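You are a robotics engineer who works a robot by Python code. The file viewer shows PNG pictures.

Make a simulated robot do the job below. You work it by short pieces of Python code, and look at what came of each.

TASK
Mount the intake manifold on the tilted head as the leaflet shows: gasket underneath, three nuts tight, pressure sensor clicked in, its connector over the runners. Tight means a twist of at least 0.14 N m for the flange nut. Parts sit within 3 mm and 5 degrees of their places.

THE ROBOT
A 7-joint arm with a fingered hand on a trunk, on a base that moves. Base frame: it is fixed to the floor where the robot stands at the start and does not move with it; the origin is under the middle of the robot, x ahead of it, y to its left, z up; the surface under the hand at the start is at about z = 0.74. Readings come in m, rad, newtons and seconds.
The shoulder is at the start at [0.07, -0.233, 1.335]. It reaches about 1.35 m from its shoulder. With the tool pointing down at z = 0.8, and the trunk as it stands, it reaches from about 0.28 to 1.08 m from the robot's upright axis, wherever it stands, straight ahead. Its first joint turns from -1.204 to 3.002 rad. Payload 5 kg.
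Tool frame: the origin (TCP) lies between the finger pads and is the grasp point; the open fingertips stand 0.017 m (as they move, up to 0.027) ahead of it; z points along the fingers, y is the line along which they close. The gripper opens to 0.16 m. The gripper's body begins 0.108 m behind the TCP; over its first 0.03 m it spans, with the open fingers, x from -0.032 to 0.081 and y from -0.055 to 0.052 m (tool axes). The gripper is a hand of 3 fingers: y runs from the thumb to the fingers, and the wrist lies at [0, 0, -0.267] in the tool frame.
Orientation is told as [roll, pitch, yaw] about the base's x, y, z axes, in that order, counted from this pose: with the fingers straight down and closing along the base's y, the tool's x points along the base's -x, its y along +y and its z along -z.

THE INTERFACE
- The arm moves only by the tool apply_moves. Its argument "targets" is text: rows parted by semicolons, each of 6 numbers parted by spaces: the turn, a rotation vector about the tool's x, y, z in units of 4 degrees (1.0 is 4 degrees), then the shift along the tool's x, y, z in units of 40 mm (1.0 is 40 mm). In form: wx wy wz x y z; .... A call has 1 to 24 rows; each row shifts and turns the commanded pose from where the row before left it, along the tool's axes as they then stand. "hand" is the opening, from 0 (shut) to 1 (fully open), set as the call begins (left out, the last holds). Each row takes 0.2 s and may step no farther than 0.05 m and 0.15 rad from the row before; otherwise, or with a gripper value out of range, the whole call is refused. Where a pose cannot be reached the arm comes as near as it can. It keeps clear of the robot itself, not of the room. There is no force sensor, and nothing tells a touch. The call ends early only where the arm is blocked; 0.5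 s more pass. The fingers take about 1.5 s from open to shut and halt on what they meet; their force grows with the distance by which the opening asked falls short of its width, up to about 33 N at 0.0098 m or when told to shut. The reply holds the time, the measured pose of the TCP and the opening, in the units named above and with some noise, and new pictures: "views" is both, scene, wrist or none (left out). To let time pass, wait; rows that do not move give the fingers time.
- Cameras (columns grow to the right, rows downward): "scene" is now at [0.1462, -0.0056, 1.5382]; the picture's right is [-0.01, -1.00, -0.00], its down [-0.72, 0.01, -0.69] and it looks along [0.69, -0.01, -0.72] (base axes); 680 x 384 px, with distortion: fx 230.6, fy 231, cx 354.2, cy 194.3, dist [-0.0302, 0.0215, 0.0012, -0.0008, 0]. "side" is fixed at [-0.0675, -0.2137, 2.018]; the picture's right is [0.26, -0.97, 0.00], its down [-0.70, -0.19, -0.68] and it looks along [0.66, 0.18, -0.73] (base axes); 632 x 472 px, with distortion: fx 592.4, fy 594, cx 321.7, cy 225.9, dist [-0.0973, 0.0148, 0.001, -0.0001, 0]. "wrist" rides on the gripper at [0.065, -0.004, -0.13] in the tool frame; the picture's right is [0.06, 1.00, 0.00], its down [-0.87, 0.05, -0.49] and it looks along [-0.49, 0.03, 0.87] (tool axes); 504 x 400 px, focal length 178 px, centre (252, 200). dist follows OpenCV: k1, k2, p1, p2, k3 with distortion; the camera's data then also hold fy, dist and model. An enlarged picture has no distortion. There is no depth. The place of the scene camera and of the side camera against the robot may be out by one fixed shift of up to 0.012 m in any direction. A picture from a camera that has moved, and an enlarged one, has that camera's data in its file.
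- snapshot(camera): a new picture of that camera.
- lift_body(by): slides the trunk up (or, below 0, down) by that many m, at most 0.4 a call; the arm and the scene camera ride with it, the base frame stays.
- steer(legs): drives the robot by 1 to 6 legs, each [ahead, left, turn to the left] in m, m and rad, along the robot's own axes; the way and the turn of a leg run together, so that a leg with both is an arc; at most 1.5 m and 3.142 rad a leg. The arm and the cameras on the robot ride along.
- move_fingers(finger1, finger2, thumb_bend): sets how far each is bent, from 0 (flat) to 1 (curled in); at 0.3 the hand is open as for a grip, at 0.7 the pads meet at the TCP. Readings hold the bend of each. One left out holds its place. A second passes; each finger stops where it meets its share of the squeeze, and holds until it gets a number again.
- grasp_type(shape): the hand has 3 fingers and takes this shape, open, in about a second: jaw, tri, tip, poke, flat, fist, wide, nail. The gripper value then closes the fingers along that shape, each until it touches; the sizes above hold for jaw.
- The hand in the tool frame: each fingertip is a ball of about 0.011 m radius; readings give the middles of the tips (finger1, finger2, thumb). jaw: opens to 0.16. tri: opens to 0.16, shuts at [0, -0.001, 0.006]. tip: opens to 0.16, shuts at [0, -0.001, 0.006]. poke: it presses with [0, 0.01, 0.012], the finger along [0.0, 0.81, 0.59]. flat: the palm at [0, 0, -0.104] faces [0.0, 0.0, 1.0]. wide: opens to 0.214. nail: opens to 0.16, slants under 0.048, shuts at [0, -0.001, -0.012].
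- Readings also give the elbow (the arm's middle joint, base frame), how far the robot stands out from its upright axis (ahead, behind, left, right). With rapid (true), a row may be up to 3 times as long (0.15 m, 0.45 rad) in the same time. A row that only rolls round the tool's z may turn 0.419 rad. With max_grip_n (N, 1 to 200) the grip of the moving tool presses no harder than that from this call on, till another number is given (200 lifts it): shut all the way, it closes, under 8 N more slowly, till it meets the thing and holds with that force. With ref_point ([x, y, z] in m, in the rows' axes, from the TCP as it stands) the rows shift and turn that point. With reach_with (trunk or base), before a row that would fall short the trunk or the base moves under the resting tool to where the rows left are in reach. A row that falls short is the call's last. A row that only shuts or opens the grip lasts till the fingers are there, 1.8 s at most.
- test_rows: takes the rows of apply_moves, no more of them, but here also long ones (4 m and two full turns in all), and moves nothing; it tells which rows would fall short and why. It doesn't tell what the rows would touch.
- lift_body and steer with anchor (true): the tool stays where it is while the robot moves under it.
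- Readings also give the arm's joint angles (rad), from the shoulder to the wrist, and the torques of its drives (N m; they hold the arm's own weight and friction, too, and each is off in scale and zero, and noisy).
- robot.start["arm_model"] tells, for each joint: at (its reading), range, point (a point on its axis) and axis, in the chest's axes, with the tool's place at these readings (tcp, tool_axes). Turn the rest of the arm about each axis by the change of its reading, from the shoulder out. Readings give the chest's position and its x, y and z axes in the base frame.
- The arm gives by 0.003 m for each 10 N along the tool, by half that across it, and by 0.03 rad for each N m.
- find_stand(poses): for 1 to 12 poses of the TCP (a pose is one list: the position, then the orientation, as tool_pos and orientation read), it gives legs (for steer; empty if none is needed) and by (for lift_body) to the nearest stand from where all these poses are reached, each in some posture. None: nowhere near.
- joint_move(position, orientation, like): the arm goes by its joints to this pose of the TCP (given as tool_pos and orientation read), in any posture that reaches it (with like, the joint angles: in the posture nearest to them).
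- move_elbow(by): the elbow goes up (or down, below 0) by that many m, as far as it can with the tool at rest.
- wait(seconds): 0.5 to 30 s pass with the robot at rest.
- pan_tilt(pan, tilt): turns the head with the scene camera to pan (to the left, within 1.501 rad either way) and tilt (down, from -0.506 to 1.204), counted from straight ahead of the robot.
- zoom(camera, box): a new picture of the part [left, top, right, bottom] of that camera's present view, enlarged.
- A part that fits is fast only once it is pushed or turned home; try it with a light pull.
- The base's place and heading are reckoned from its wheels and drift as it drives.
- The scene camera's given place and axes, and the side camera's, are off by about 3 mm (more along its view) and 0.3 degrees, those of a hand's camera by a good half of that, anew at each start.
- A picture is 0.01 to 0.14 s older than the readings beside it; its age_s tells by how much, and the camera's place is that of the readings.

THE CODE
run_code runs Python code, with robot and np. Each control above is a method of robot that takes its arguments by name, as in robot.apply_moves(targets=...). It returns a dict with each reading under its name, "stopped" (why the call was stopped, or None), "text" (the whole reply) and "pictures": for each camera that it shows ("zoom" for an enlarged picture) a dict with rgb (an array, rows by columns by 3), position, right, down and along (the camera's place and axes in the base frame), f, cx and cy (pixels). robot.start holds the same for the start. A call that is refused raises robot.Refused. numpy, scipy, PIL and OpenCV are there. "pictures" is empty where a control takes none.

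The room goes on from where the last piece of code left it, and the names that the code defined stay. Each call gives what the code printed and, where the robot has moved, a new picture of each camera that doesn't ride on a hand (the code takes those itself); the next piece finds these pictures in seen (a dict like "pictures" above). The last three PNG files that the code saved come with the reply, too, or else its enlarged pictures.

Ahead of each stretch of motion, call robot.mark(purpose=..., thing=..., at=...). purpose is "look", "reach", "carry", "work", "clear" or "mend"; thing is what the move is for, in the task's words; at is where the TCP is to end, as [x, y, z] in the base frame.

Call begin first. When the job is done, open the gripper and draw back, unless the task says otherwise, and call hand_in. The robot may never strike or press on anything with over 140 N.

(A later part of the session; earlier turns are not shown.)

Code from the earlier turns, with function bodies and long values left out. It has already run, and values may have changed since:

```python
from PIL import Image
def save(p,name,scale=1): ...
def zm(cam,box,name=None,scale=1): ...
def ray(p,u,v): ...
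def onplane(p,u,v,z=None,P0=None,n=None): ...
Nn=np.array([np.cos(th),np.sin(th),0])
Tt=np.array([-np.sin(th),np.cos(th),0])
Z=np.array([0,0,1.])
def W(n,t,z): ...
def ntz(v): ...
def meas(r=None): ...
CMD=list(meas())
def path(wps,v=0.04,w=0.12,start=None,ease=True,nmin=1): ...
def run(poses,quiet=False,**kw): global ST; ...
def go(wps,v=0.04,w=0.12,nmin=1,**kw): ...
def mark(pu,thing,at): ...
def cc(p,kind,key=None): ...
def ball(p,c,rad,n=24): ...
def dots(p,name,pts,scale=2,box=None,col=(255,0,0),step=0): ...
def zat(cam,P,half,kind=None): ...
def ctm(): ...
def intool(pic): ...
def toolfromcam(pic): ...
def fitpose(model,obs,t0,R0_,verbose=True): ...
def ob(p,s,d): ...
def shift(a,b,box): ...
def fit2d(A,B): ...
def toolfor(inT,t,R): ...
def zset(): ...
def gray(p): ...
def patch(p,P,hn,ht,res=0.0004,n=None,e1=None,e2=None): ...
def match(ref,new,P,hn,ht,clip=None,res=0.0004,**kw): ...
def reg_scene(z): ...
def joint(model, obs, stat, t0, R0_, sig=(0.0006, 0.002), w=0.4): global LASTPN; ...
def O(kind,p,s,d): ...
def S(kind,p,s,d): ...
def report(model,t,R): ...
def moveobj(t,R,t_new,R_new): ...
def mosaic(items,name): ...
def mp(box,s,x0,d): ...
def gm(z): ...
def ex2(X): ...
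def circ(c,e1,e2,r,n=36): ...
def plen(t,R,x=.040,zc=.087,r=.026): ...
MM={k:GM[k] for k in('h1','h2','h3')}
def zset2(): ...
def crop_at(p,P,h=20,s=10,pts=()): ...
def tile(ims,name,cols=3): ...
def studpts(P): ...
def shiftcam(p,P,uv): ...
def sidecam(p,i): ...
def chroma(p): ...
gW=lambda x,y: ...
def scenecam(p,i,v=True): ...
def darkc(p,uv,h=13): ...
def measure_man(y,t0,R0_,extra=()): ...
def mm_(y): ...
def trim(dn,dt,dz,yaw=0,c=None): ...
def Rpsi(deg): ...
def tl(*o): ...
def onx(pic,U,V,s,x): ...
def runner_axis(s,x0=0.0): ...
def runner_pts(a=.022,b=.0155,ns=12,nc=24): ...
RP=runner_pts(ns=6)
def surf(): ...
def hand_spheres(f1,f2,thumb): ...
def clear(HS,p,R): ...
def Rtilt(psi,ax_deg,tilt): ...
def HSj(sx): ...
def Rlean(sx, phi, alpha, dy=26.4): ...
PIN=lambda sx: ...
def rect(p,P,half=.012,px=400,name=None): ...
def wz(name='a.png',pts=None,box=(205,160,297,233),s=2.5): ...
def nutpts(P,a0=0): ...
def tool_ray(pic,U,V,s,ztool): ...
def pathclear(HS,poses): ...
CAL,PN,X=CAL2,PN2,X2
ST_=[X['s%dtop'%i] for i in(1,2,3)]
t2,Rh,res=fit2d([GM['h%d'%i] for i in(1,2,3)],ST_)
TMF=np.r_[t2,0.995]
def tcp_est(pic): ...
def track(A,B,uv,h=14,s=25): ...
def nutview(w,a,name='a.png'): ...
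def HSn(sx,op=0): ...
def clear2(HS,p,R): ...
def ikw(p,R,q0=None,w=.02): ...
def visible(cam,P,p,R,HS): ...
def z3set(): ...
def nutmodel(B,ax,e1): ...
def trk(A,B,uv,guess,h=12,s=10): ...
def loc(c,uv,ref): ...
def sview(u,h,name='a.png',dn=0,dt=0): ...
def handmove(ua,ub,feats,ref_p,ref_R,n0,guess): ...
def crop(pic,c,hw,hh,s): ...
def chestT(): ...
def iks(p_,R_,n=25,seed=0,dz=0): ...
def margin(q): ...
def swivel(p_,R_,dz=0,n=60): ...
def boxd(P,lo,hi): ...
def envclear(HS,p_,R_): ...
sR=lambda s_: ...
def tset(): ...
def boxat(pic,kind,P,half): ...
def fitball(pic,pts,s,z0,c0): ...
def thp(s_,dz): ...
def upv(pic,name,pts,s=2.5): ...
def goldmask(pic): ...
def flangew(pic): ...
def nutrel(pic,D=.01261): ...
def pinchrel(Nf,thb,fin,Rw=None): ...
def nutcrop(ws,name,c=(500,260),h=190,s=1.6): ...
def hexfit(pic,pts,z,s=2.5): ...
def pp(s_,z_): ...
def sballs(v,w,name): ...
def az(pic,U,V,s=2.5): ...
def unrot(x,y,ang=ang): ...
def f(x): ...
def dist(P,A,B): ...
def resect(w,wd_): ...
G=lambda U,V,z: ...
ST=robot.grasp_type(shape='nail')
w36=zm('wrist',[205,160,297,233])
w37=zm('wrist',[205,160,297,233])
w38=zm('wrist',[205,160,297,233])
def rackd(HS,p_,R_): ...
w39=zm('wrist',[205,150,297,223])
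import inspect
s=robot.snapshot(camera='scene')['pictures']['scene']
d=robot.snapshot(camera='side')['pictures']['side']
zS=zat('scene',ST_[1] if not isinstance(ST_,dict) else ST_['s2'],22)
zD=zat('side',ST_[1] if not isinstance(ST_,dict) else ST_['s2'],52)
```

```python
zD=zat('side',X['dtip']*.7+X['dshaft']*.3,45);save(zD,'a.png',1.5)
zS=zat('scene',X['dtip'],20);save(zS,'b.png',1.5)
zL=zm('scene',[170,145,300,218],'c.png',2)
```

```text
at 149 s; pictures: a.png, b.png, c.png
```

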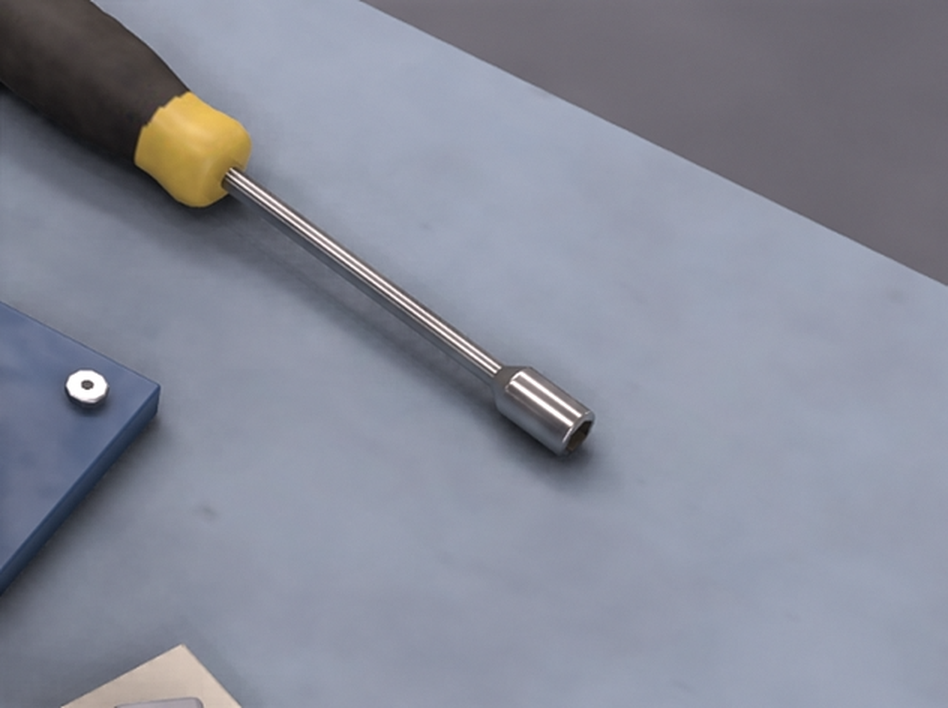

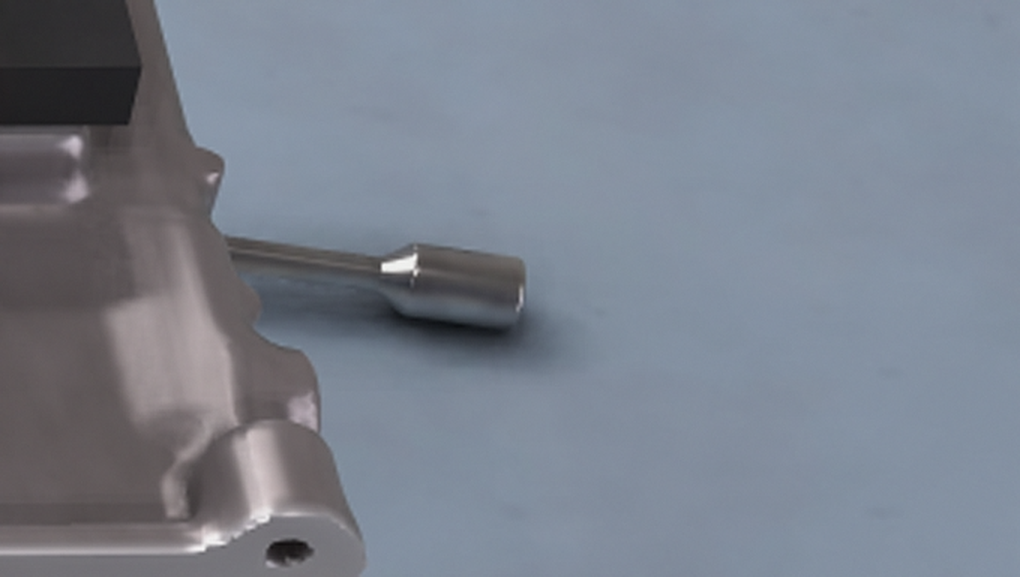

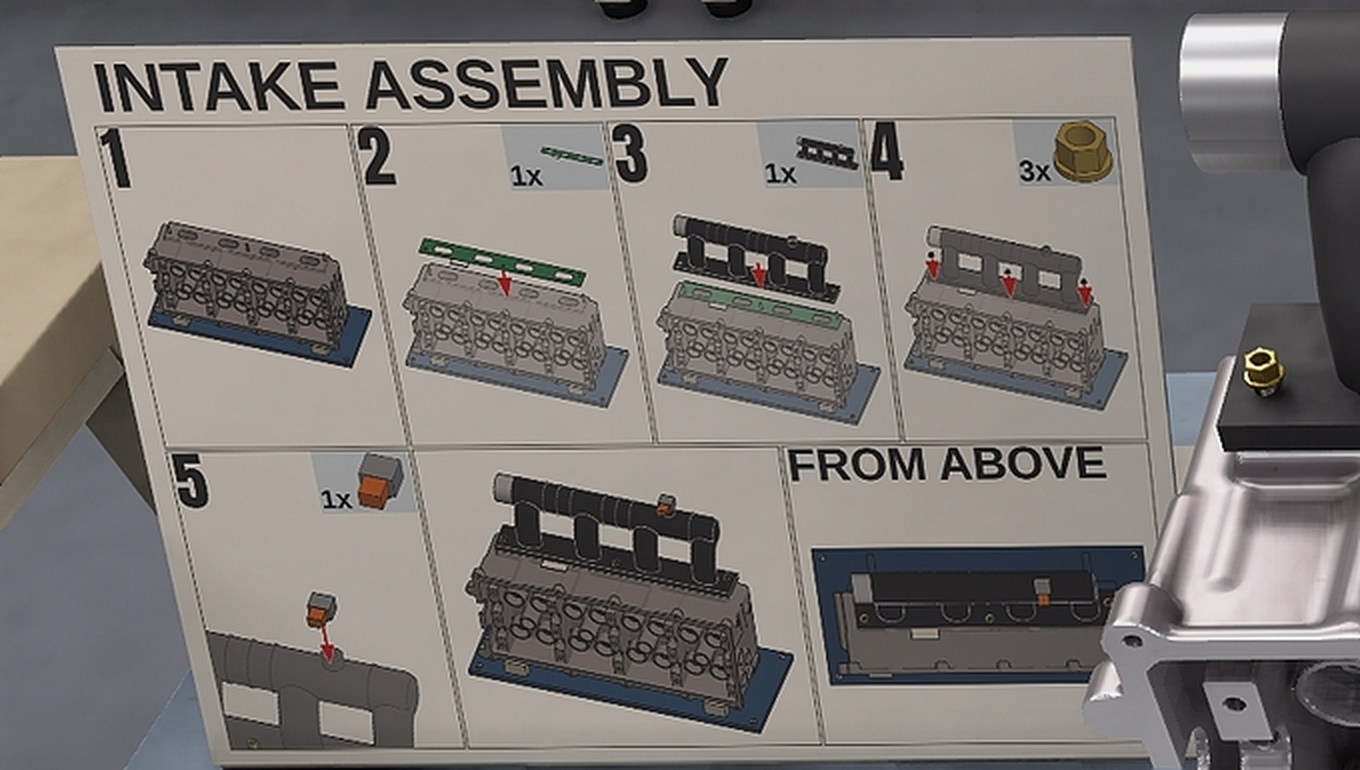

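```python
w40=zm('wrist',[207,150,291,217]);s40=zm('scene',[345,272,375,289])
def cr(p,box,s): 
    im=Image.fromarray(p['rgb']).crop(box);return im.resize((im.width*s,im.height*s),Image.BICUBIC)
a=np.array(cr(w40,(170,110,330,270),6)).astype(float);Image.fromarray(np.clip((a/255)**.6*255,0,255).astype('uint8')).save('a.png')
save(s40,'b.png',1.5)
ims=[]
for p in (w36,w37,w38,w39):
    a=np.array(Image.fromarray(p['rgb'])).astype(float);ims.append(Image.fromarray(np.clip((a/255)**.6*255,0,255).astype('uint8')))
tile(ims,'c.png',2);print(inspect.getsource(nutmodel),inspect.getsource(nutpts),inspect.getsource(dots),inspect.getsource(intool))
```

```text
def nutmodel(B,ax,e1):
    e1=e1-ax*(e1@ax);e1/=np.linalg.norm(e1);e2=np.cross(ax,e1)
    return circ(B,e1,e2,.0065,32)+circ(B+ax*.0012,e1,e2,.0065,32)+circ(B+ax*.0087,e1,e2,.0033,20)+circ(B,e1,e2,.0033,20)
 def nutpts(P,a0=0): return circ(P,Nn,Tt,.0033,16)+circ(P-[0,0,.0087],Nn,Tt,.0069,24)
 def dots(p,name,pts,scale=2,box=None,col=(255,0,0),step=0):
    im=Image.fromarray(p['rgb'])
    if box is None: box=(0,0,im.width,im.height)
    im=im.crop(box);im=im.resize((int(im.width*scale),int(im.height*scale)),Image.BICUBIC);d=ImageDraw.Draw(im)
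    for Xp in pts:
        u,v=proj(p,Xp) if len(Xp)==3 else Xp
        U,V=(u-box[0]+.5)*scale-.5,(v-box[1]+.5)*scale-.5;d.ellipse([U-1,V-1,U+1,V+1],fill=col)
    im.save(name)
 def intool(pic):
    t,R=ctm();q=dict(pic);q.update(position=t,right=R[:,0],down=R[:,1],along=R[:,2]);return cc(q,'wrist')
at 149 s; pictures: a.png, b.png, c.png
```

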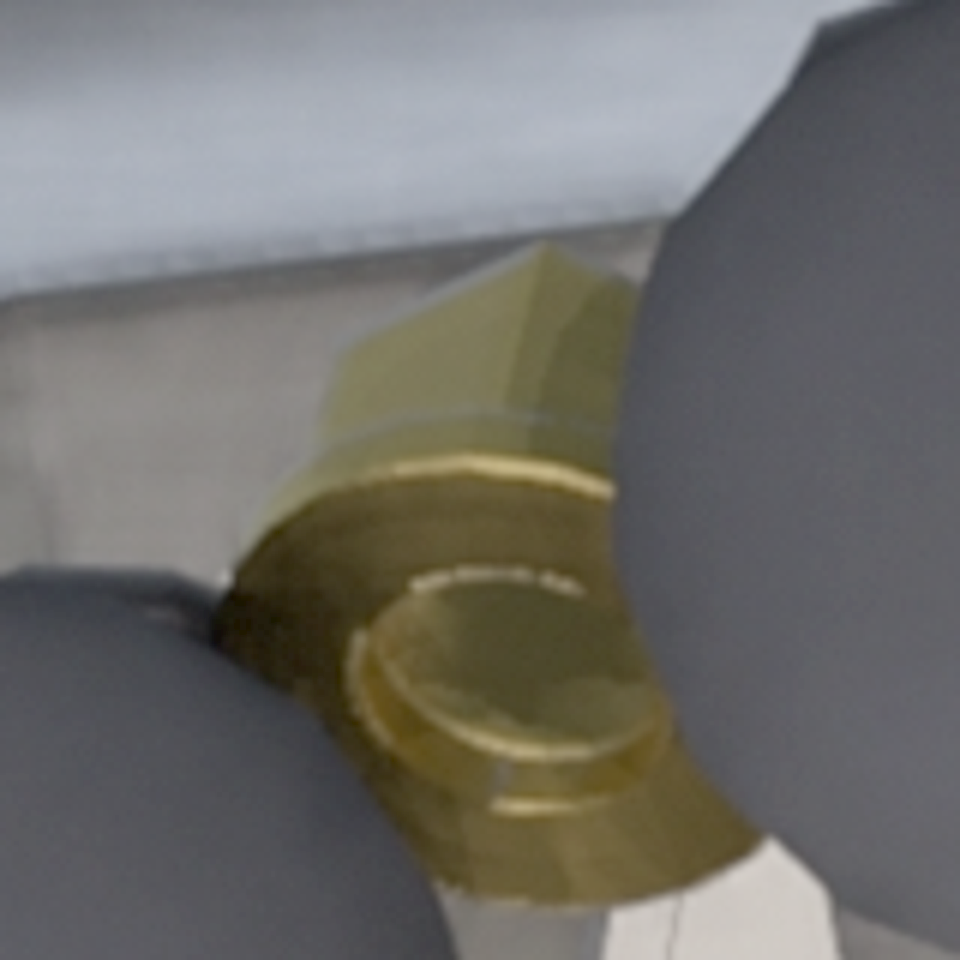

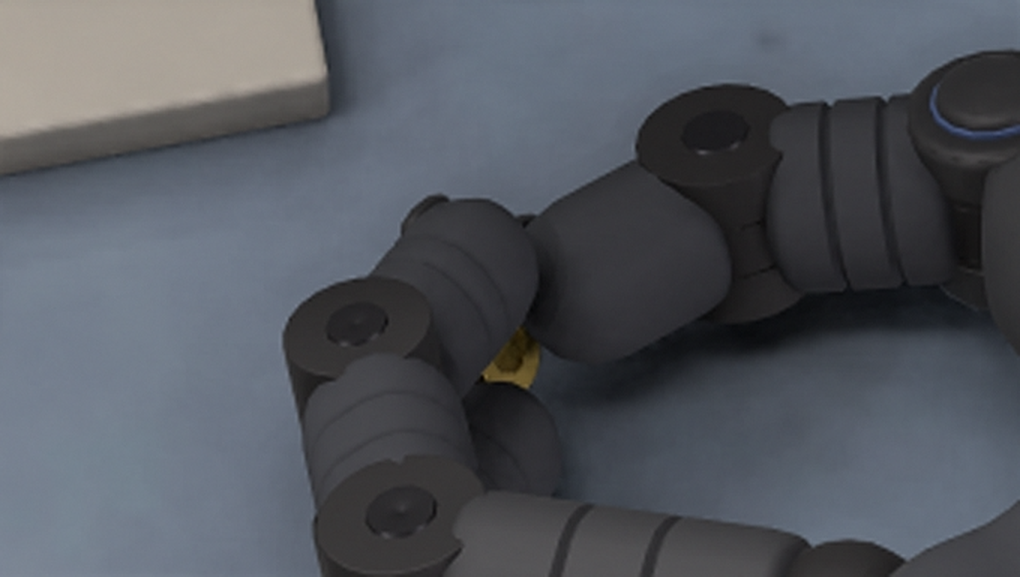

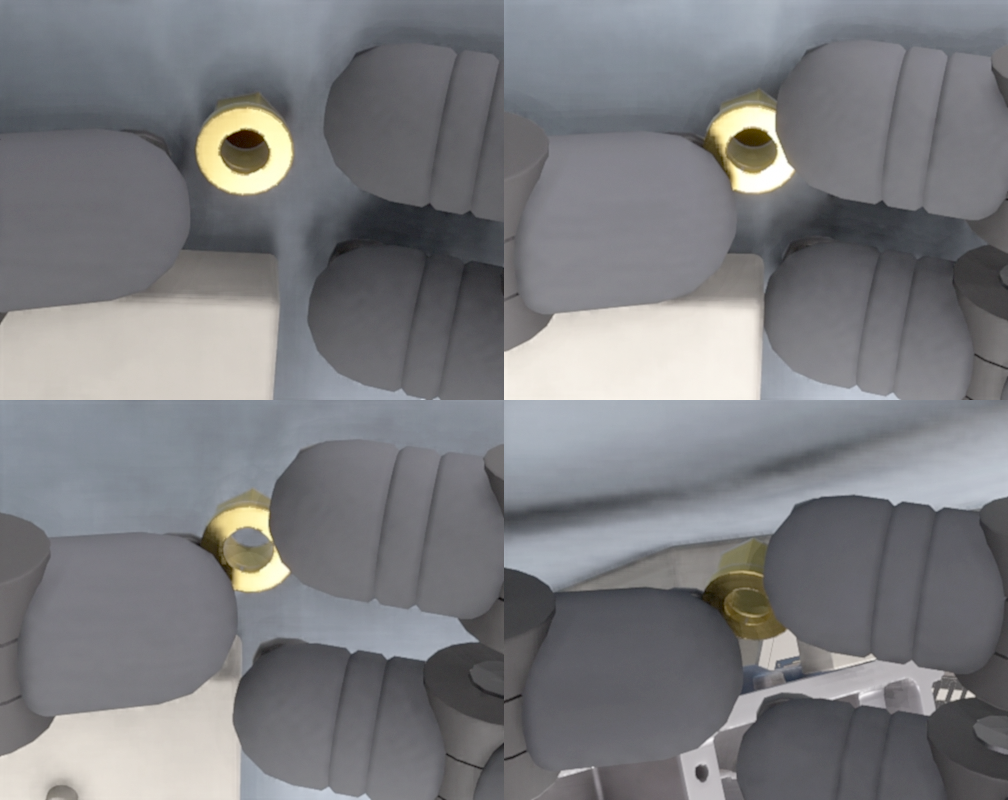

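```python
axn_t=np.array([.293,.148,.945]);H_=HSn(1,0)
for phi,al,dy in[(232,63,52),(232,68,52),(225,68,52),(225,72,52),(225,72,70),(220,75,70),(232,70,70),(225,70,60)]:
    R_=Rlean(1,phi,al,dy);c=H_[:,:3]@R_.T;lowf=(c[:-27*0-37,2]-H_[:-37,3]).min()
    p_=W(.645,.491,.7395+.002-lowf);pn=p_+R_@np.array([.0073,-.001,-.005]);q,e=ikw(p_,R_)
    print(phi,al,dy,'tilt',round(np.degrees(np.arccos(-(R_@axn_t)[2])),1),'z',round(p_[2],4),'nut h',round((pn[2]-.7395)*1e3,1),rackd(HSn(1,6),p_,R_),np.round(q,2),round(e,4))
```

```text
232 63 52 tilt 50.0 z 0.7572 nut h 13.4 (np.float64(13.2), np.float64(1.7), np.float64(35.1)) [ 0.82  0.94 -2.02  2.26  0.55 -0.46 -0.62] 0.0
232 68 52 tilt 54.8 z 0.7591 nut h 14.8 (np.float64(5.1), np.float64(1.5), np.float64(36.5)) [ 0.77  0.94 -2.01  2.23  0.63 -0.35 -0.66] 0.0
225 68 52 tilt 54.8 z 0.7591 nut h 14.8 (np.float64(12.3), np.float64(1.5), np.float64(36.4)) [ 0.69  0.9  -1.99  2.24  0.78 -0.44 -0.75] 0.0001
225 72 52 tilt 58.6 z 0.7609 nut h 16.0 (np.float64(8.0), np.float64(1.4), np.float64(37.0)) [ 0.66  0.9  -1.99  2.21  0.82 -0.35 -0.77] 0.0001
225 72 70 tilt 57.7 z 0.7605 nut h 15.6 (np.float64(7.8), np.float64(3.9), np.float64(37.1)) [ 0.66  0.9  -1.99  2.21  0.83 -0.35 -0.84] 0.0001
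220 75 70 tilt 60.6 z 0.7613 nut h 16.0 (np.float64(11.7), np.float64(3.4), np.float64(35.5)) [ 0.58  0.86 -1.96  2.2   0.96 -0.33 -0.91] 0.0002
232 70 70 tilt 55.7 z 0.76 nut h 15.3 (np.float64(3.3), np.float64(-0.4), np.float64(36.4)) [ 0.76  0.94 -2.02  2.21  0.66 -0.31 -0.75] 0.0001
225 70 60 tilt 56.2 z 0.7595 nut h 14.8 (np.float64(9.8), np.float64(2.4), np.float64(37.2)) [ 0.68  0.9  -1.99  2.23  0.8  -0.39 -0.79] 0.0001
at 149 s; pictures: none, as the robot has not moved
```

```python
RL2=Rlean(1,225,70,60);PL2=W(.648,.491,.7592)
mark('mend','flange nut',PL2)
go([(PL2,RL2)],v=.01,w=.06)
w41=zm('wrist',[205,140,297,213],'a.png',1.5)
```

```text
t 150.5 stopped None ntz [0.6485 0.4907 0.7591] err mm [ 0.5  -0.25 -0.1 ] rot mrad [ 3.6 -1.2 -5.2] w 0.0017
  q [0.668, 0.897, -1.981, 2.232, 0.812, -0.398, -0.808] tq [17.47, 17.53, 13.3, 19.74, 1.79, 0.78, 0.36] 
  tips [[0.015, 0.0101, -0.0115], [-0.0157, 0.0086, -0.0135], [-0.0005, -0.0142, -0.014]] bend [0.74, 0.75, 0.85]
at 150 s; pictures: scene, side, a.png
```

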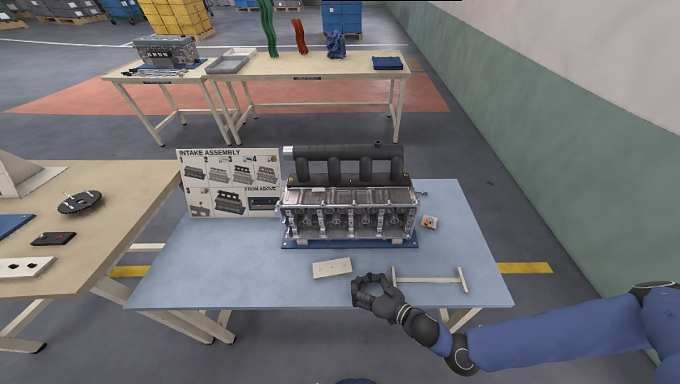

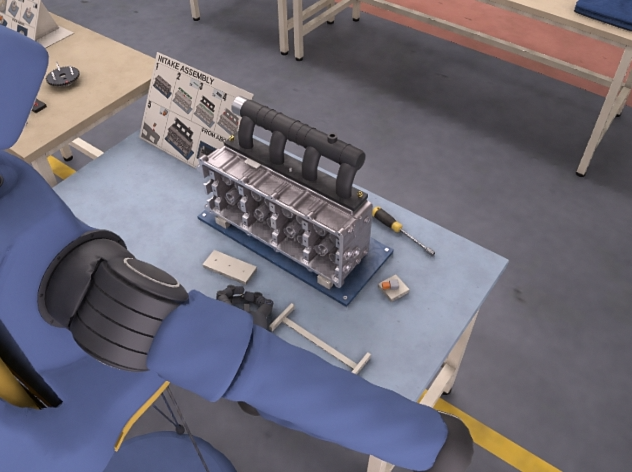

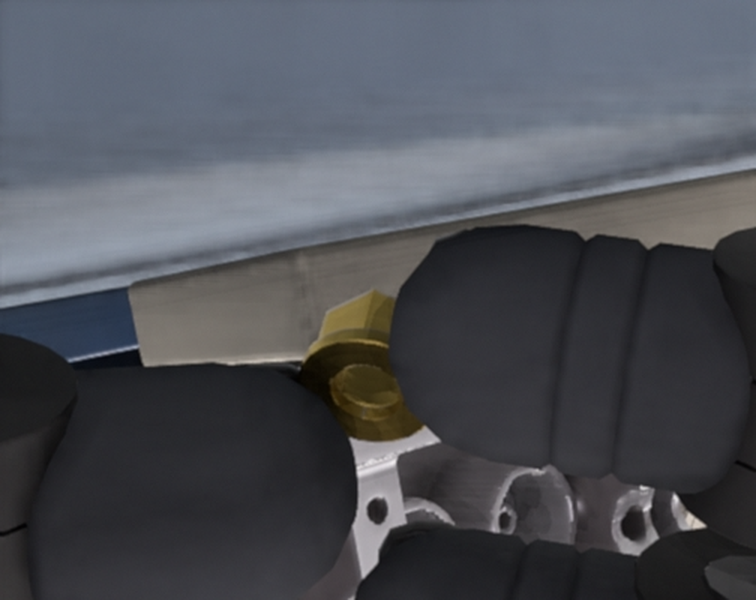

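```python
go([(PL2-Z*.002,RL2)],quiet=True)
run([(CMD[0].copy(),CMD[1].copy())]*2,hand=.11)
w42=zm('wrist',[185,110,317,215],'a.png',1.5);s42=zm('scene',[335,265,383,292],'b.png',1.5)
```

```text
t 152.5 stopped None ntz [0.6497 0.4919 0.7575] err mm [1.66 0.93 0.3 ] rot mrad [ 2.8 -1.4 -6. ] w 0.0177
  q [0.665, 0.894, -1.981, 2.229, 0.813, -0.396, -0.81] tq [17.22, 17.99, 13.37, 20.92, 1.91, 0.94, 0.36] 
  tips [[0.0147, 0.02, -0.0114], [-0.0151, 0.0183, -0.0122], [0.0002, -0.0208, -0.0128]] bend [0.71, 0.71, 0.57]
at 153 s; pictures: scene, side, a.png, b.png
```

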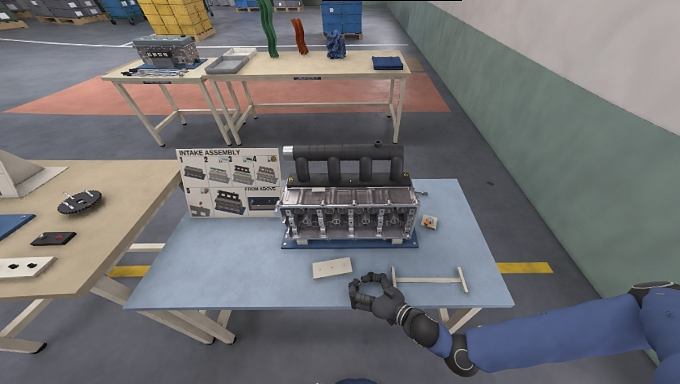

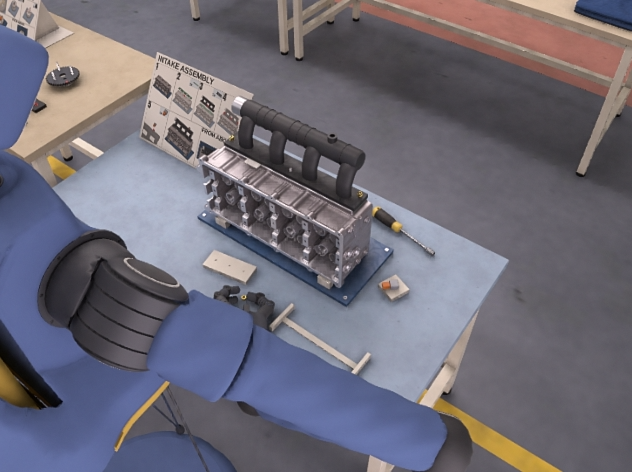

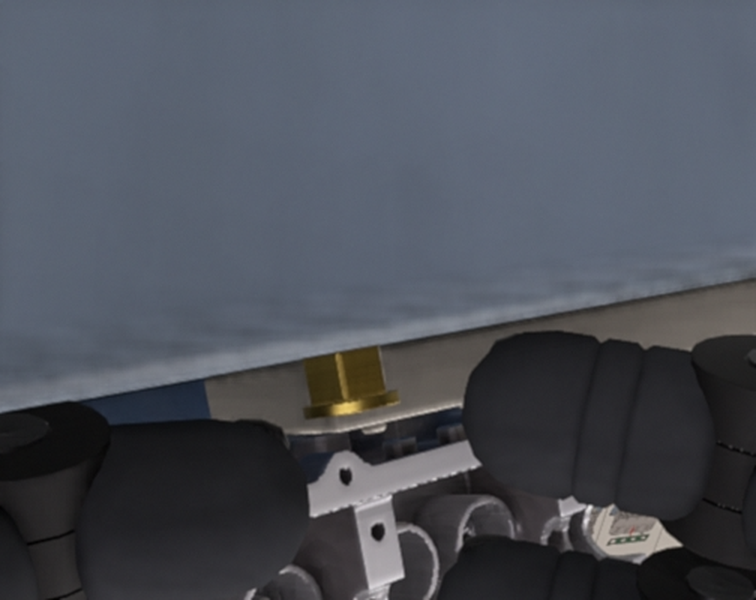

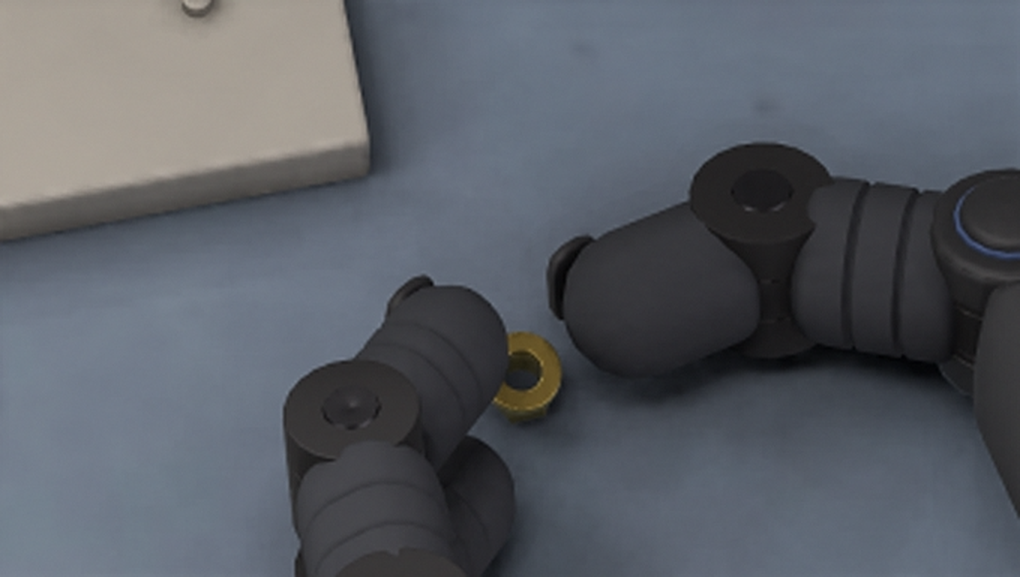

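```python
cs42=cc(s42,'scene');Pn=onplane(cs42,(522+.5)/1.5-.5,(373+.5)/1.5-.5,z=.7476);print('nut scene',ntz(Pn))
d42=zat('side',Pn,25);save(d42,'a.png',1.5)
T_=np.array(ST['fingertips']);pm,Rm_=meas();print('tips W',[ntz(CMD[0]+Rm_@t) for t in T_])
cw=intool(w42)
def tr(U,V,s=1.5,pic=cw): 
    return ray(pic,(U+.5)/s-.5,(V+.5)/s-.5)
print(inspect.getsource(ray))
# overlay of the finger balls in the wrist picture
pts=[]
for t in T_: pts+=list(ball(t,cw['position'])) if False else []
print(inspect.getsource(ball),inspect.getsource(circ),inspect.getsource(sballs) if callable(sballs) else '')
hd=np.radians(-47);dP=Nn*np.cos(hd)+Tt*np.sin(hd)
for s_ in(0,.01,.02,.03,.04): print(s_,rackd(HSn(1,7),CMD[0]+dP*s_,CMD[1]))
```

```text
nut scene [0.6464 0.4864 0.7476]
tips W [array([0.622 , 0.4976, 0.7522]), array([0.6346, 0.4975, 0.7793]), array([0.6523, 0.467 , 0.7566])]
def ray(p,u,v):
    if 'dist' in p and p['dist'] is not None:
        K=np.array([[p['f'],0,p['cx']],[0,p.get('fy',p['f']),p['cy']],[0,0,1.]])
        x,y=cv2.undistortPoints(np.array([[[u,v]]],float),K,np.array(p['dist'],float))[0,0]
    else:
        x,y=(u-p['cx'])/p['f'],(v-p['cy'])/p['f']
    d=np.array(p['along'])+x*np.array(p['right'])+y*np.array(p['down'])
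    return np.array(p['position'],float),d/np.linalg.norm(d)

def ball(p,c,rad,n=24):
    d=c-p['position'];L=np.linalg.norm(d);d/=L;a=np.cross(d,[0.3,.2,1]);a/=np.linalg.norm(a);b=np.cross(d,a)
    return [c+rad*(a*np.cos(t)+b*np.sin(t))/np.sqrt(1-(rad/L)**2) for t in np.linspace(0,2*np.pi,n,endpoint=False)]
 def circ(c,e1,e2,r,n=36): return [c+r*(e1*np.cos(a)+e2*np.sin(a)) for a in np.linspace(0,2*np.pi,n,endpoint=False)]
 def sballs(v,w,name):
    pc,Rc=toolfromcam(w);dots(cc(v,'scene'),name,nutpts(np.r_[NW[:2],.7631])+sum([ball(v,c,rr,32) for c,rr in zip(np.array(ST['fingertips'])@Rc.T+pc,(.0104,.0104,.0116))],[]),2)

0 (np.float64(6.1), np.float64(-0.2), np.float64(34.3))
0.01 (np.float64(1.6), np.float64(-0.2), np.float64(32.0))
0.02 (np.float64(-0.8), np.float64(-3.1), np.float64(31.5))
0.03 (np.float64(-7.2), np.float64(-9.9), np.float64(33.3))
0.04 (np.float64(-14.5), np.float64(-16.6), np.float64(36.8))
at 153 s; pictures: a.png
```

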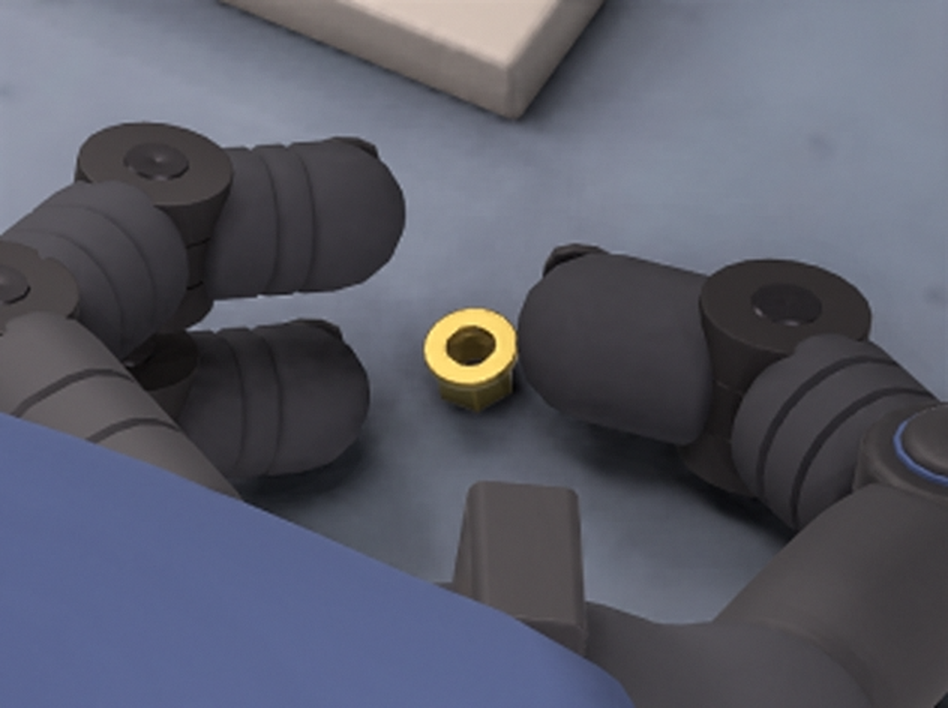

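```python
def uvs(U,V,s=1.5): return ((U+.5)/s-.5,(V+.5)/s-.5)
Pd=onplane(d42,*uvs(471,347),z=.7476);print('nut side',ntz(Pd))
TW=[CMD[0]+Rm_@t for t in T_]
dots(d42,'a.png',sum([ball(d42,c,rr,32) for c,rr in zip(TW,(.0104,.0104,.0116))],[])+circ(Pd,Nn,Tt,.0066),1.5)
dots(cs42,'b.png',sum([ball(cs42,c,rr,32) for c,rr in zip(TW,(.0104,.0104,.0116))],[])+circ(Pn,Nn,Tt,.0066),1.5)
dots(cw,'c.png',sum([ball(cw,c,rr,32) for c,rr in zip(T_,(.0104,.0104,.0116))],[]),1.5)
for phi,al,dy in[(222,58,100),(222,55,100),(218,58,150),(215,55,150)]:
    R_=Rlean(1,phi,al,dy);out=[]
    for s_,h_ in((-.02,.012),(-.004,.018),(-.010,.012),(.004,.017),(.01,.02)):
        p_=np.r_[Pn[:2],.739+h_]+dP*s_-R_@T_[0];out.append([float(x) for x in rackd(HSn(1,7),p_,R_)[:2]])
    print(phi,al,dy,out,np.round(ikw(p_,R_)[0],2))
```

```text
nut side [0.6468 0.4877 0.7476]
222 58 100 [[23.8, 1.2], [16.8, 7.2], [17.2, 1.2], [11.9, 6.2], [11.5, 9.2]] [ 0.81  0.92 -1.96  2.29  0.58 -0.68 -0.7 ]
222 55 100 [[25.3, 1.2], [18.7, 7.2], [18.8, 1.2], [13.8, 6.2], [13.6, 9.2]] [ 0.85  0.92 -1.96  2.3   0.5  -0.74 -0.63]
218 58 150 [[24.9, 1.2], [18.9, 7.2], [18.6, 1.2], [14.3, 6.2], [14.4, 9.2]] [ 0.77  0.9  -1.95  2.3   0.69 -0.74 -0.81]
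215 55 150 [[25.5, 1.2], [20.0, 7.2], [19.3, 1.2], [15.5, 6.2], [15.9, 9.2]] [ 0.76  0.88 -1.94  2.31  0.7  -0.84 -0.8 ]
at 153 s; pictures: a.png, b.png, c.png
```

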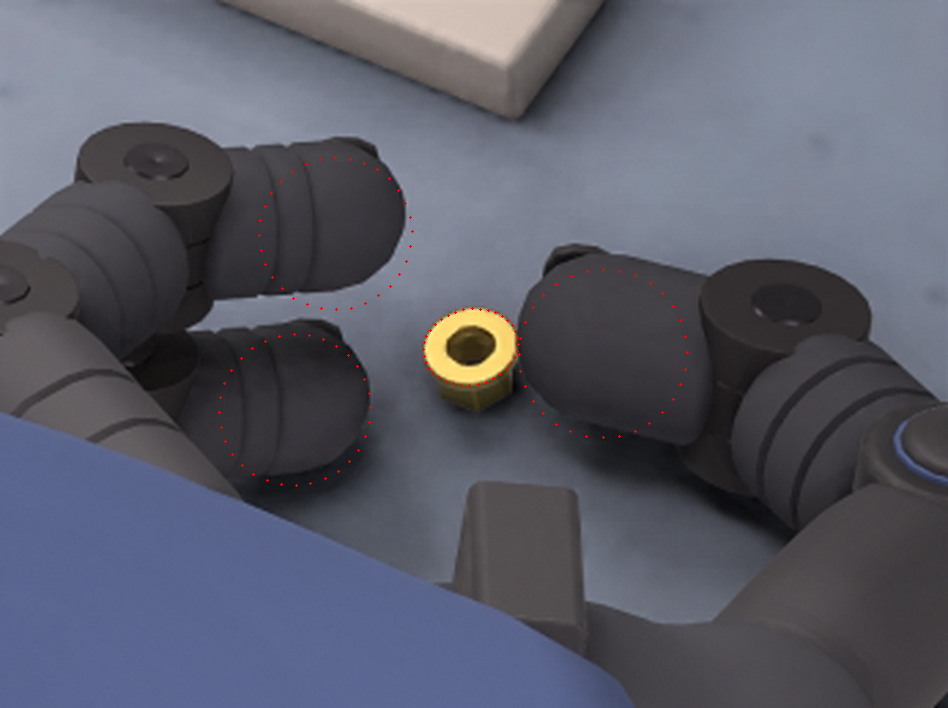

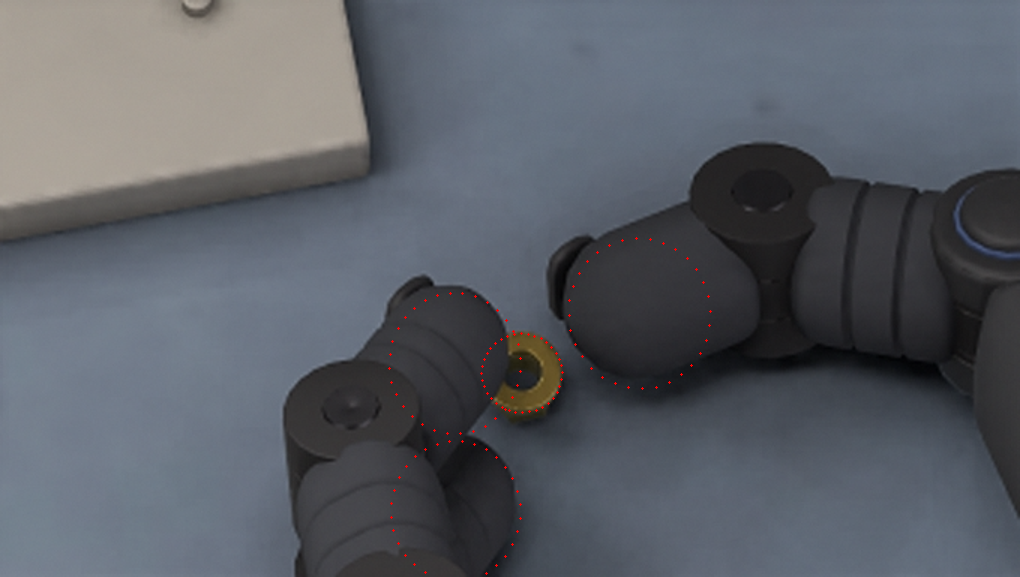

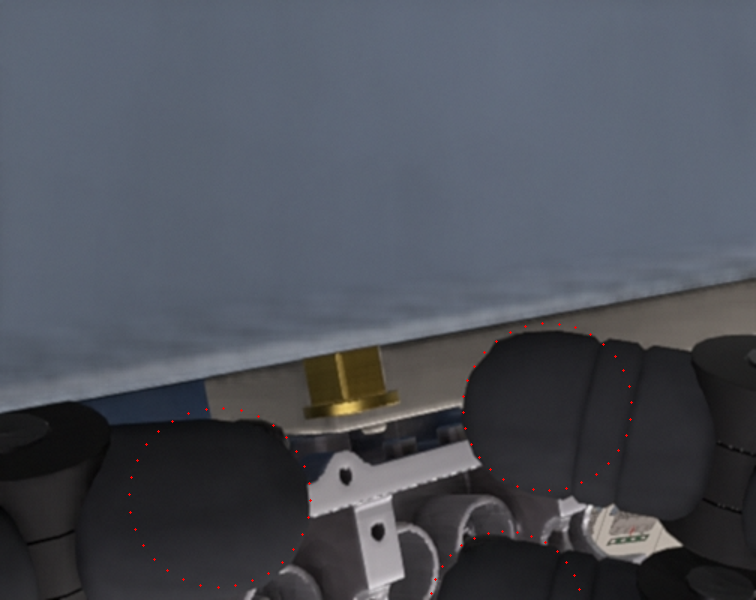

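```python
RF=Rlean(1,222,58,100);NC=W(.6454,.486,0)
def ballpose(s_,z_,lat=0,R_=None):
    R_=RF if R_ is None else R_
    return (NC+dP*s_+np.cross(Z,dP)*lat+Z*z_-R_@T_[0],R_)
wp=[ballpose(-.022,.7530,-.002,Rlean(1,223,62,85)),ballpose(-.0168,.7517)]
print([rackd(HSn(1,7),*p) for p in path(wp,.005,.06)])
mark('mend','flange nut',wp[-1][0]);go(wp,v=.005,w=.06)
w43=zm('wrist',[185,110,317,215]);d43=zat('side',Pn,25);save(d43,'a.png',1.5);upv(w43,'b.png',[],1.5)
```

```text
[(np.float64(8.6), np.float64(1.2), np.float64(32.6)), (np.float64(14.1), np.float64(2.8), np.float64(29.6)), (np.float64(20.3), np.float64(3.1), np.float64(26.7)), (np.float64(22.1), np.float64(2.6), np.float64(23.0)), (np.float64(21.6), np.float64(1.9), np.float64(20.9))]
t 154.0 stopped None ntz [0.6601 0.4933 0.7565] err mm [-0.23  0.77  1.03] rot mrad [ 4.2 -3.7 -5.4] w 0.0173
  q [0.752, 0.874, -1.965, 2.293, 0.682, -0.707, -0.805] tq [20.62, 17.19, 13.81, 19.82, 1.38, 0.23, 0.43] 
  tips [[0.014, 0.0187, -0.012], [-0.0151, 0.0183, -0.0122], [0.0002, -0.0208, -0.0128]] bend [0.71, 0.71, 0.57]
at 154 s; pictures: scene, side, a.png, b.png
```

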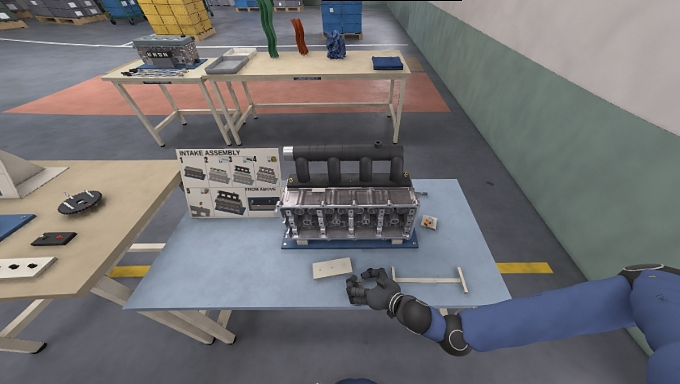

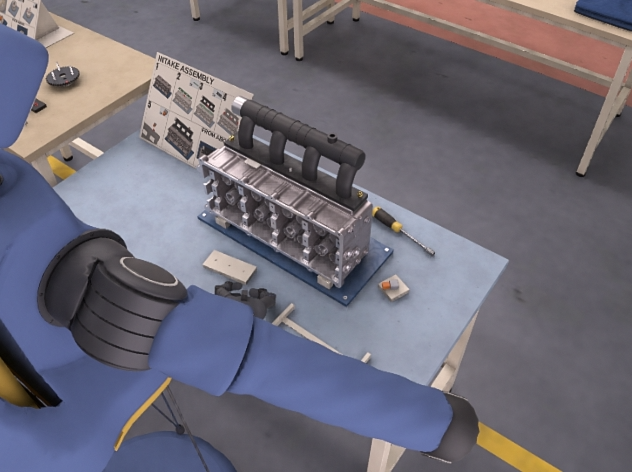

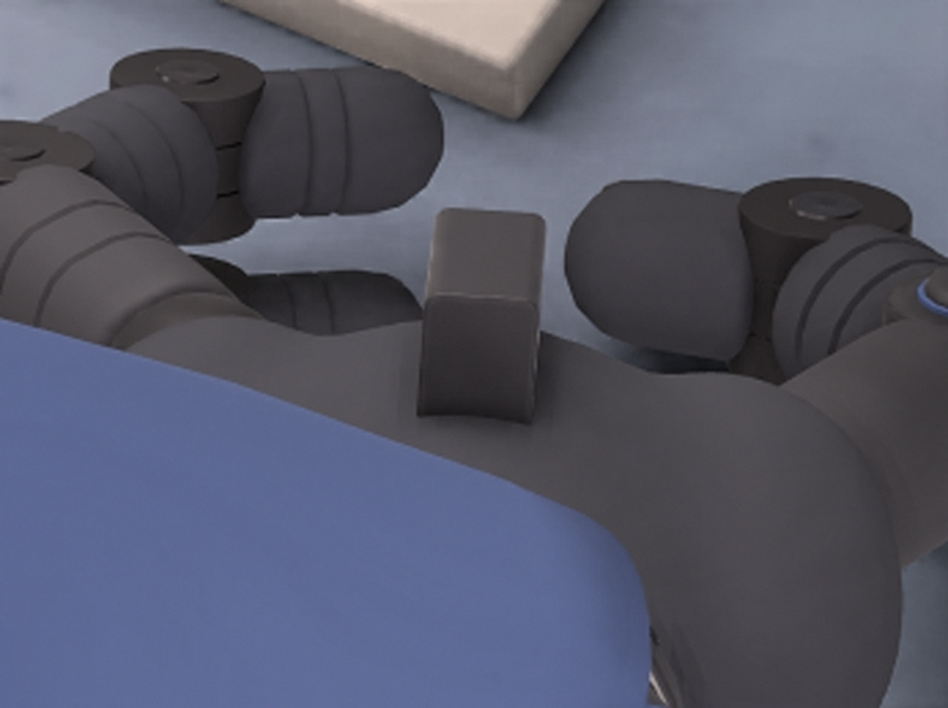

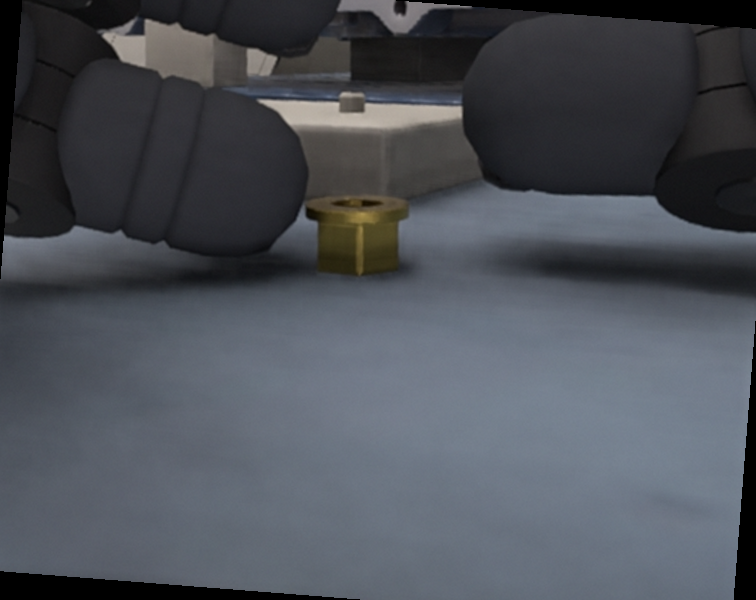

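```python
b0=-.0168;z0=.7517
wp=[ballpose(b0+.0018,z0-.0002),ballpose(b0+.0058,z0+.0032),ballpose(b0+.0108,z0+.0058),ballpose(b0+.0150,z0+.0066)]
mark('mend','flange nut',wp[-1][0]);go(wp,v=.0022,w=.06)
w44=zm('wrist',[185,110,317,215]);upv(w44,'b.png',[],1.5);s44=zm('scene',[335,265,383,292],'a.png',1.5)
```

```text
t 156.2 stopped None ntz [0.6702 0.4827 0.7616] err mm [-0.38  1.11 -0.47] rot mrad [ 3.6 -5.1 -3. ] w 0.0173
  q [0.789, 0.897, -1.977, 2.299, 0.653, -0.7, -0.766] tq [18.57, 17.45, 15.03, 20.05, 1.81, 0.67, 0.53] 
  tips [[0.0147, 0.019, -0.0111], [-0.0151, 0.0183, -0.0122], [0.0002, -0.0208, -0.0128]] bend [0.71, 0.71, 0.57]
at 156 s; pictures: scene, side, b.png, a.png
```

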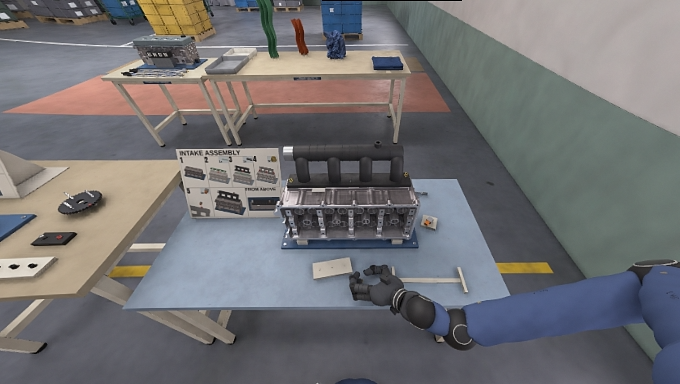

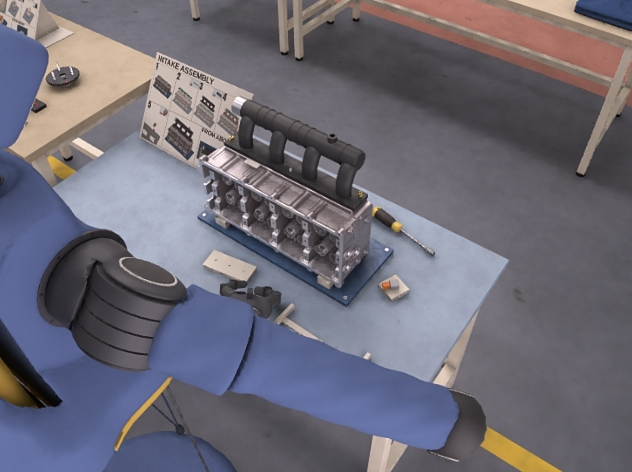

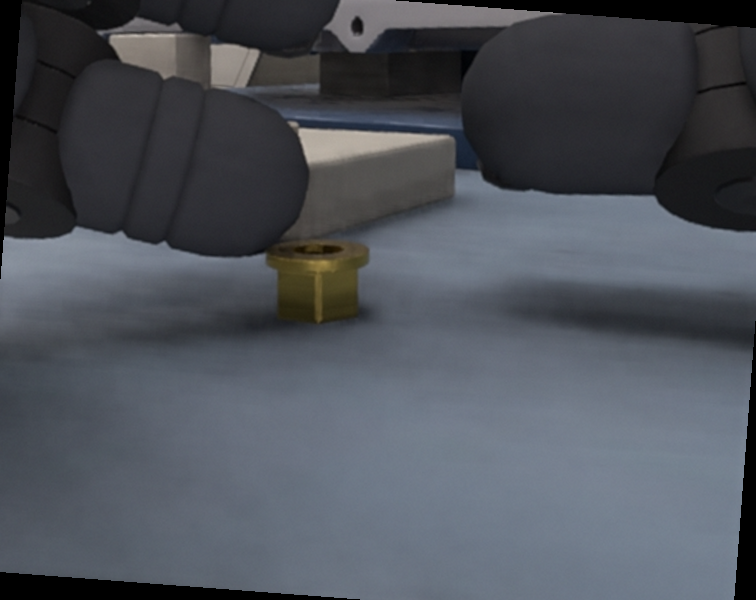

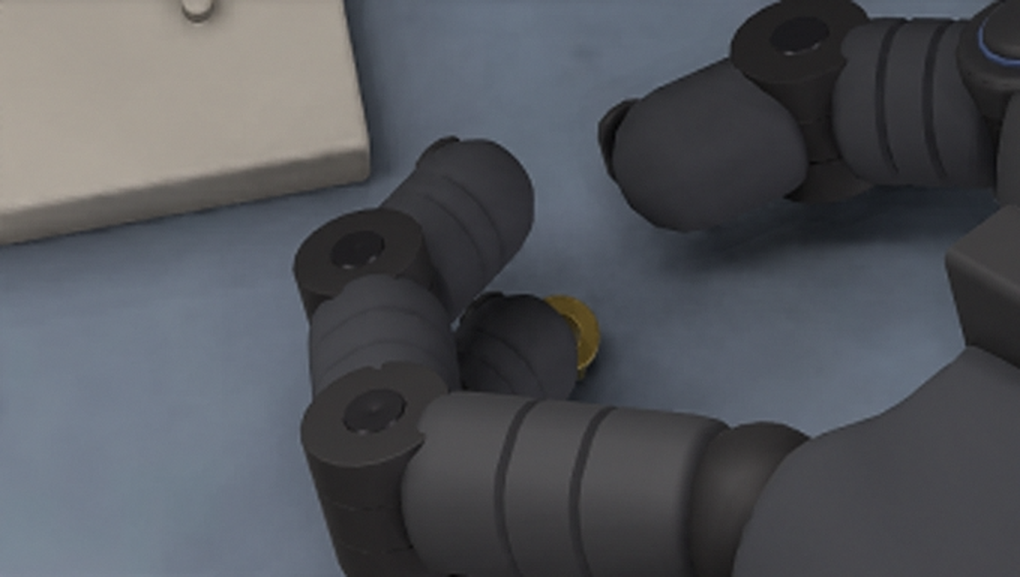

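```python
b1=b0+.015
for s_,z_ in((b1+.003,.761),(b1+.02,.761),(b1+.0227,.758),(b1+.030,.7535),(b1+.038,.7535),(b1+.048,.763)):
    print(s_,[[float(x) for x in rackd(HSn(1,7),*ballpose(s_,z_,0,R_))[:2]] for R_ in(RF,Rlean(1,215,55,150),Rlean(1,210,52,150))])
print(ntz(onplane(cc(s44,'scene'),*uvs(560,335),z=.7476)),ntz(NC+dP*(b1+.0114)))
```

```text
0.0012000000000000005 [[16.7, 11.2], [20.6, 11.2], [21.7, 11.2]]
0.0182 [[10.7, 11.2], [15.6, 11.2], [17.2, 11.2]]
0.020900000000000002 [[7.2, 8.2], [12.3, 8.2], [13.9, 8.2]]
0.0282 [[1.9, 3.7], [7.2, 3.7], [9.0, 3.7]]
0.036199999999999996 [[1.9, 3.7], [6.6, 3.7], [6.6, 3.7]]
0.046200000000000005 [[4.5, 13.2], [13.4, 13.2], [10.3, 13.2]]
[0.6534 0.4798 0.7476] [0.6519 0.479  0.    ]
at 156 s; pictures: none, as the robot has not moved
```

```python
RF=Rlean(1,215,55,150)
wp=[ballpose(b1+.002,.7615,0,Rlean(1,220,57,110)),ballpose(b1+.016,.7612),ballpose(b1+.0215,.7596)]
mark('mend','flange nut',wp[-1][0]);go(wp,v=.006,w=.06)
w45=zm('wrist',[205,120,317,209]);upv(w45,'b.png',[],2);s45=zm('scene',[340,265,380,288],'a.png',1.5)
```

```text
t 157.6 stopped None ntz [0.6839 0.4643 0.7652] err mm [-0.81  0.69  1.79] rot mrad [ 1.2 -2.9  3.2] w 0.0173
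  q [0.771, 0.888, -1.944, 2.318, 0.709, -0.833, -0.812] tq [21.96, 16.08, 14.39, 21.05, 1.85, 0.53, 0.68] 
  tips [[0.0147, 0.019, -0.0111], [-0.0151, 0.0183, -0.0122], [0.0002, -0.0208, -0.0128]] bend [0.71, 0.71, 0.57]
at 158 s; pictures: scene, side, b.png, a.png
```

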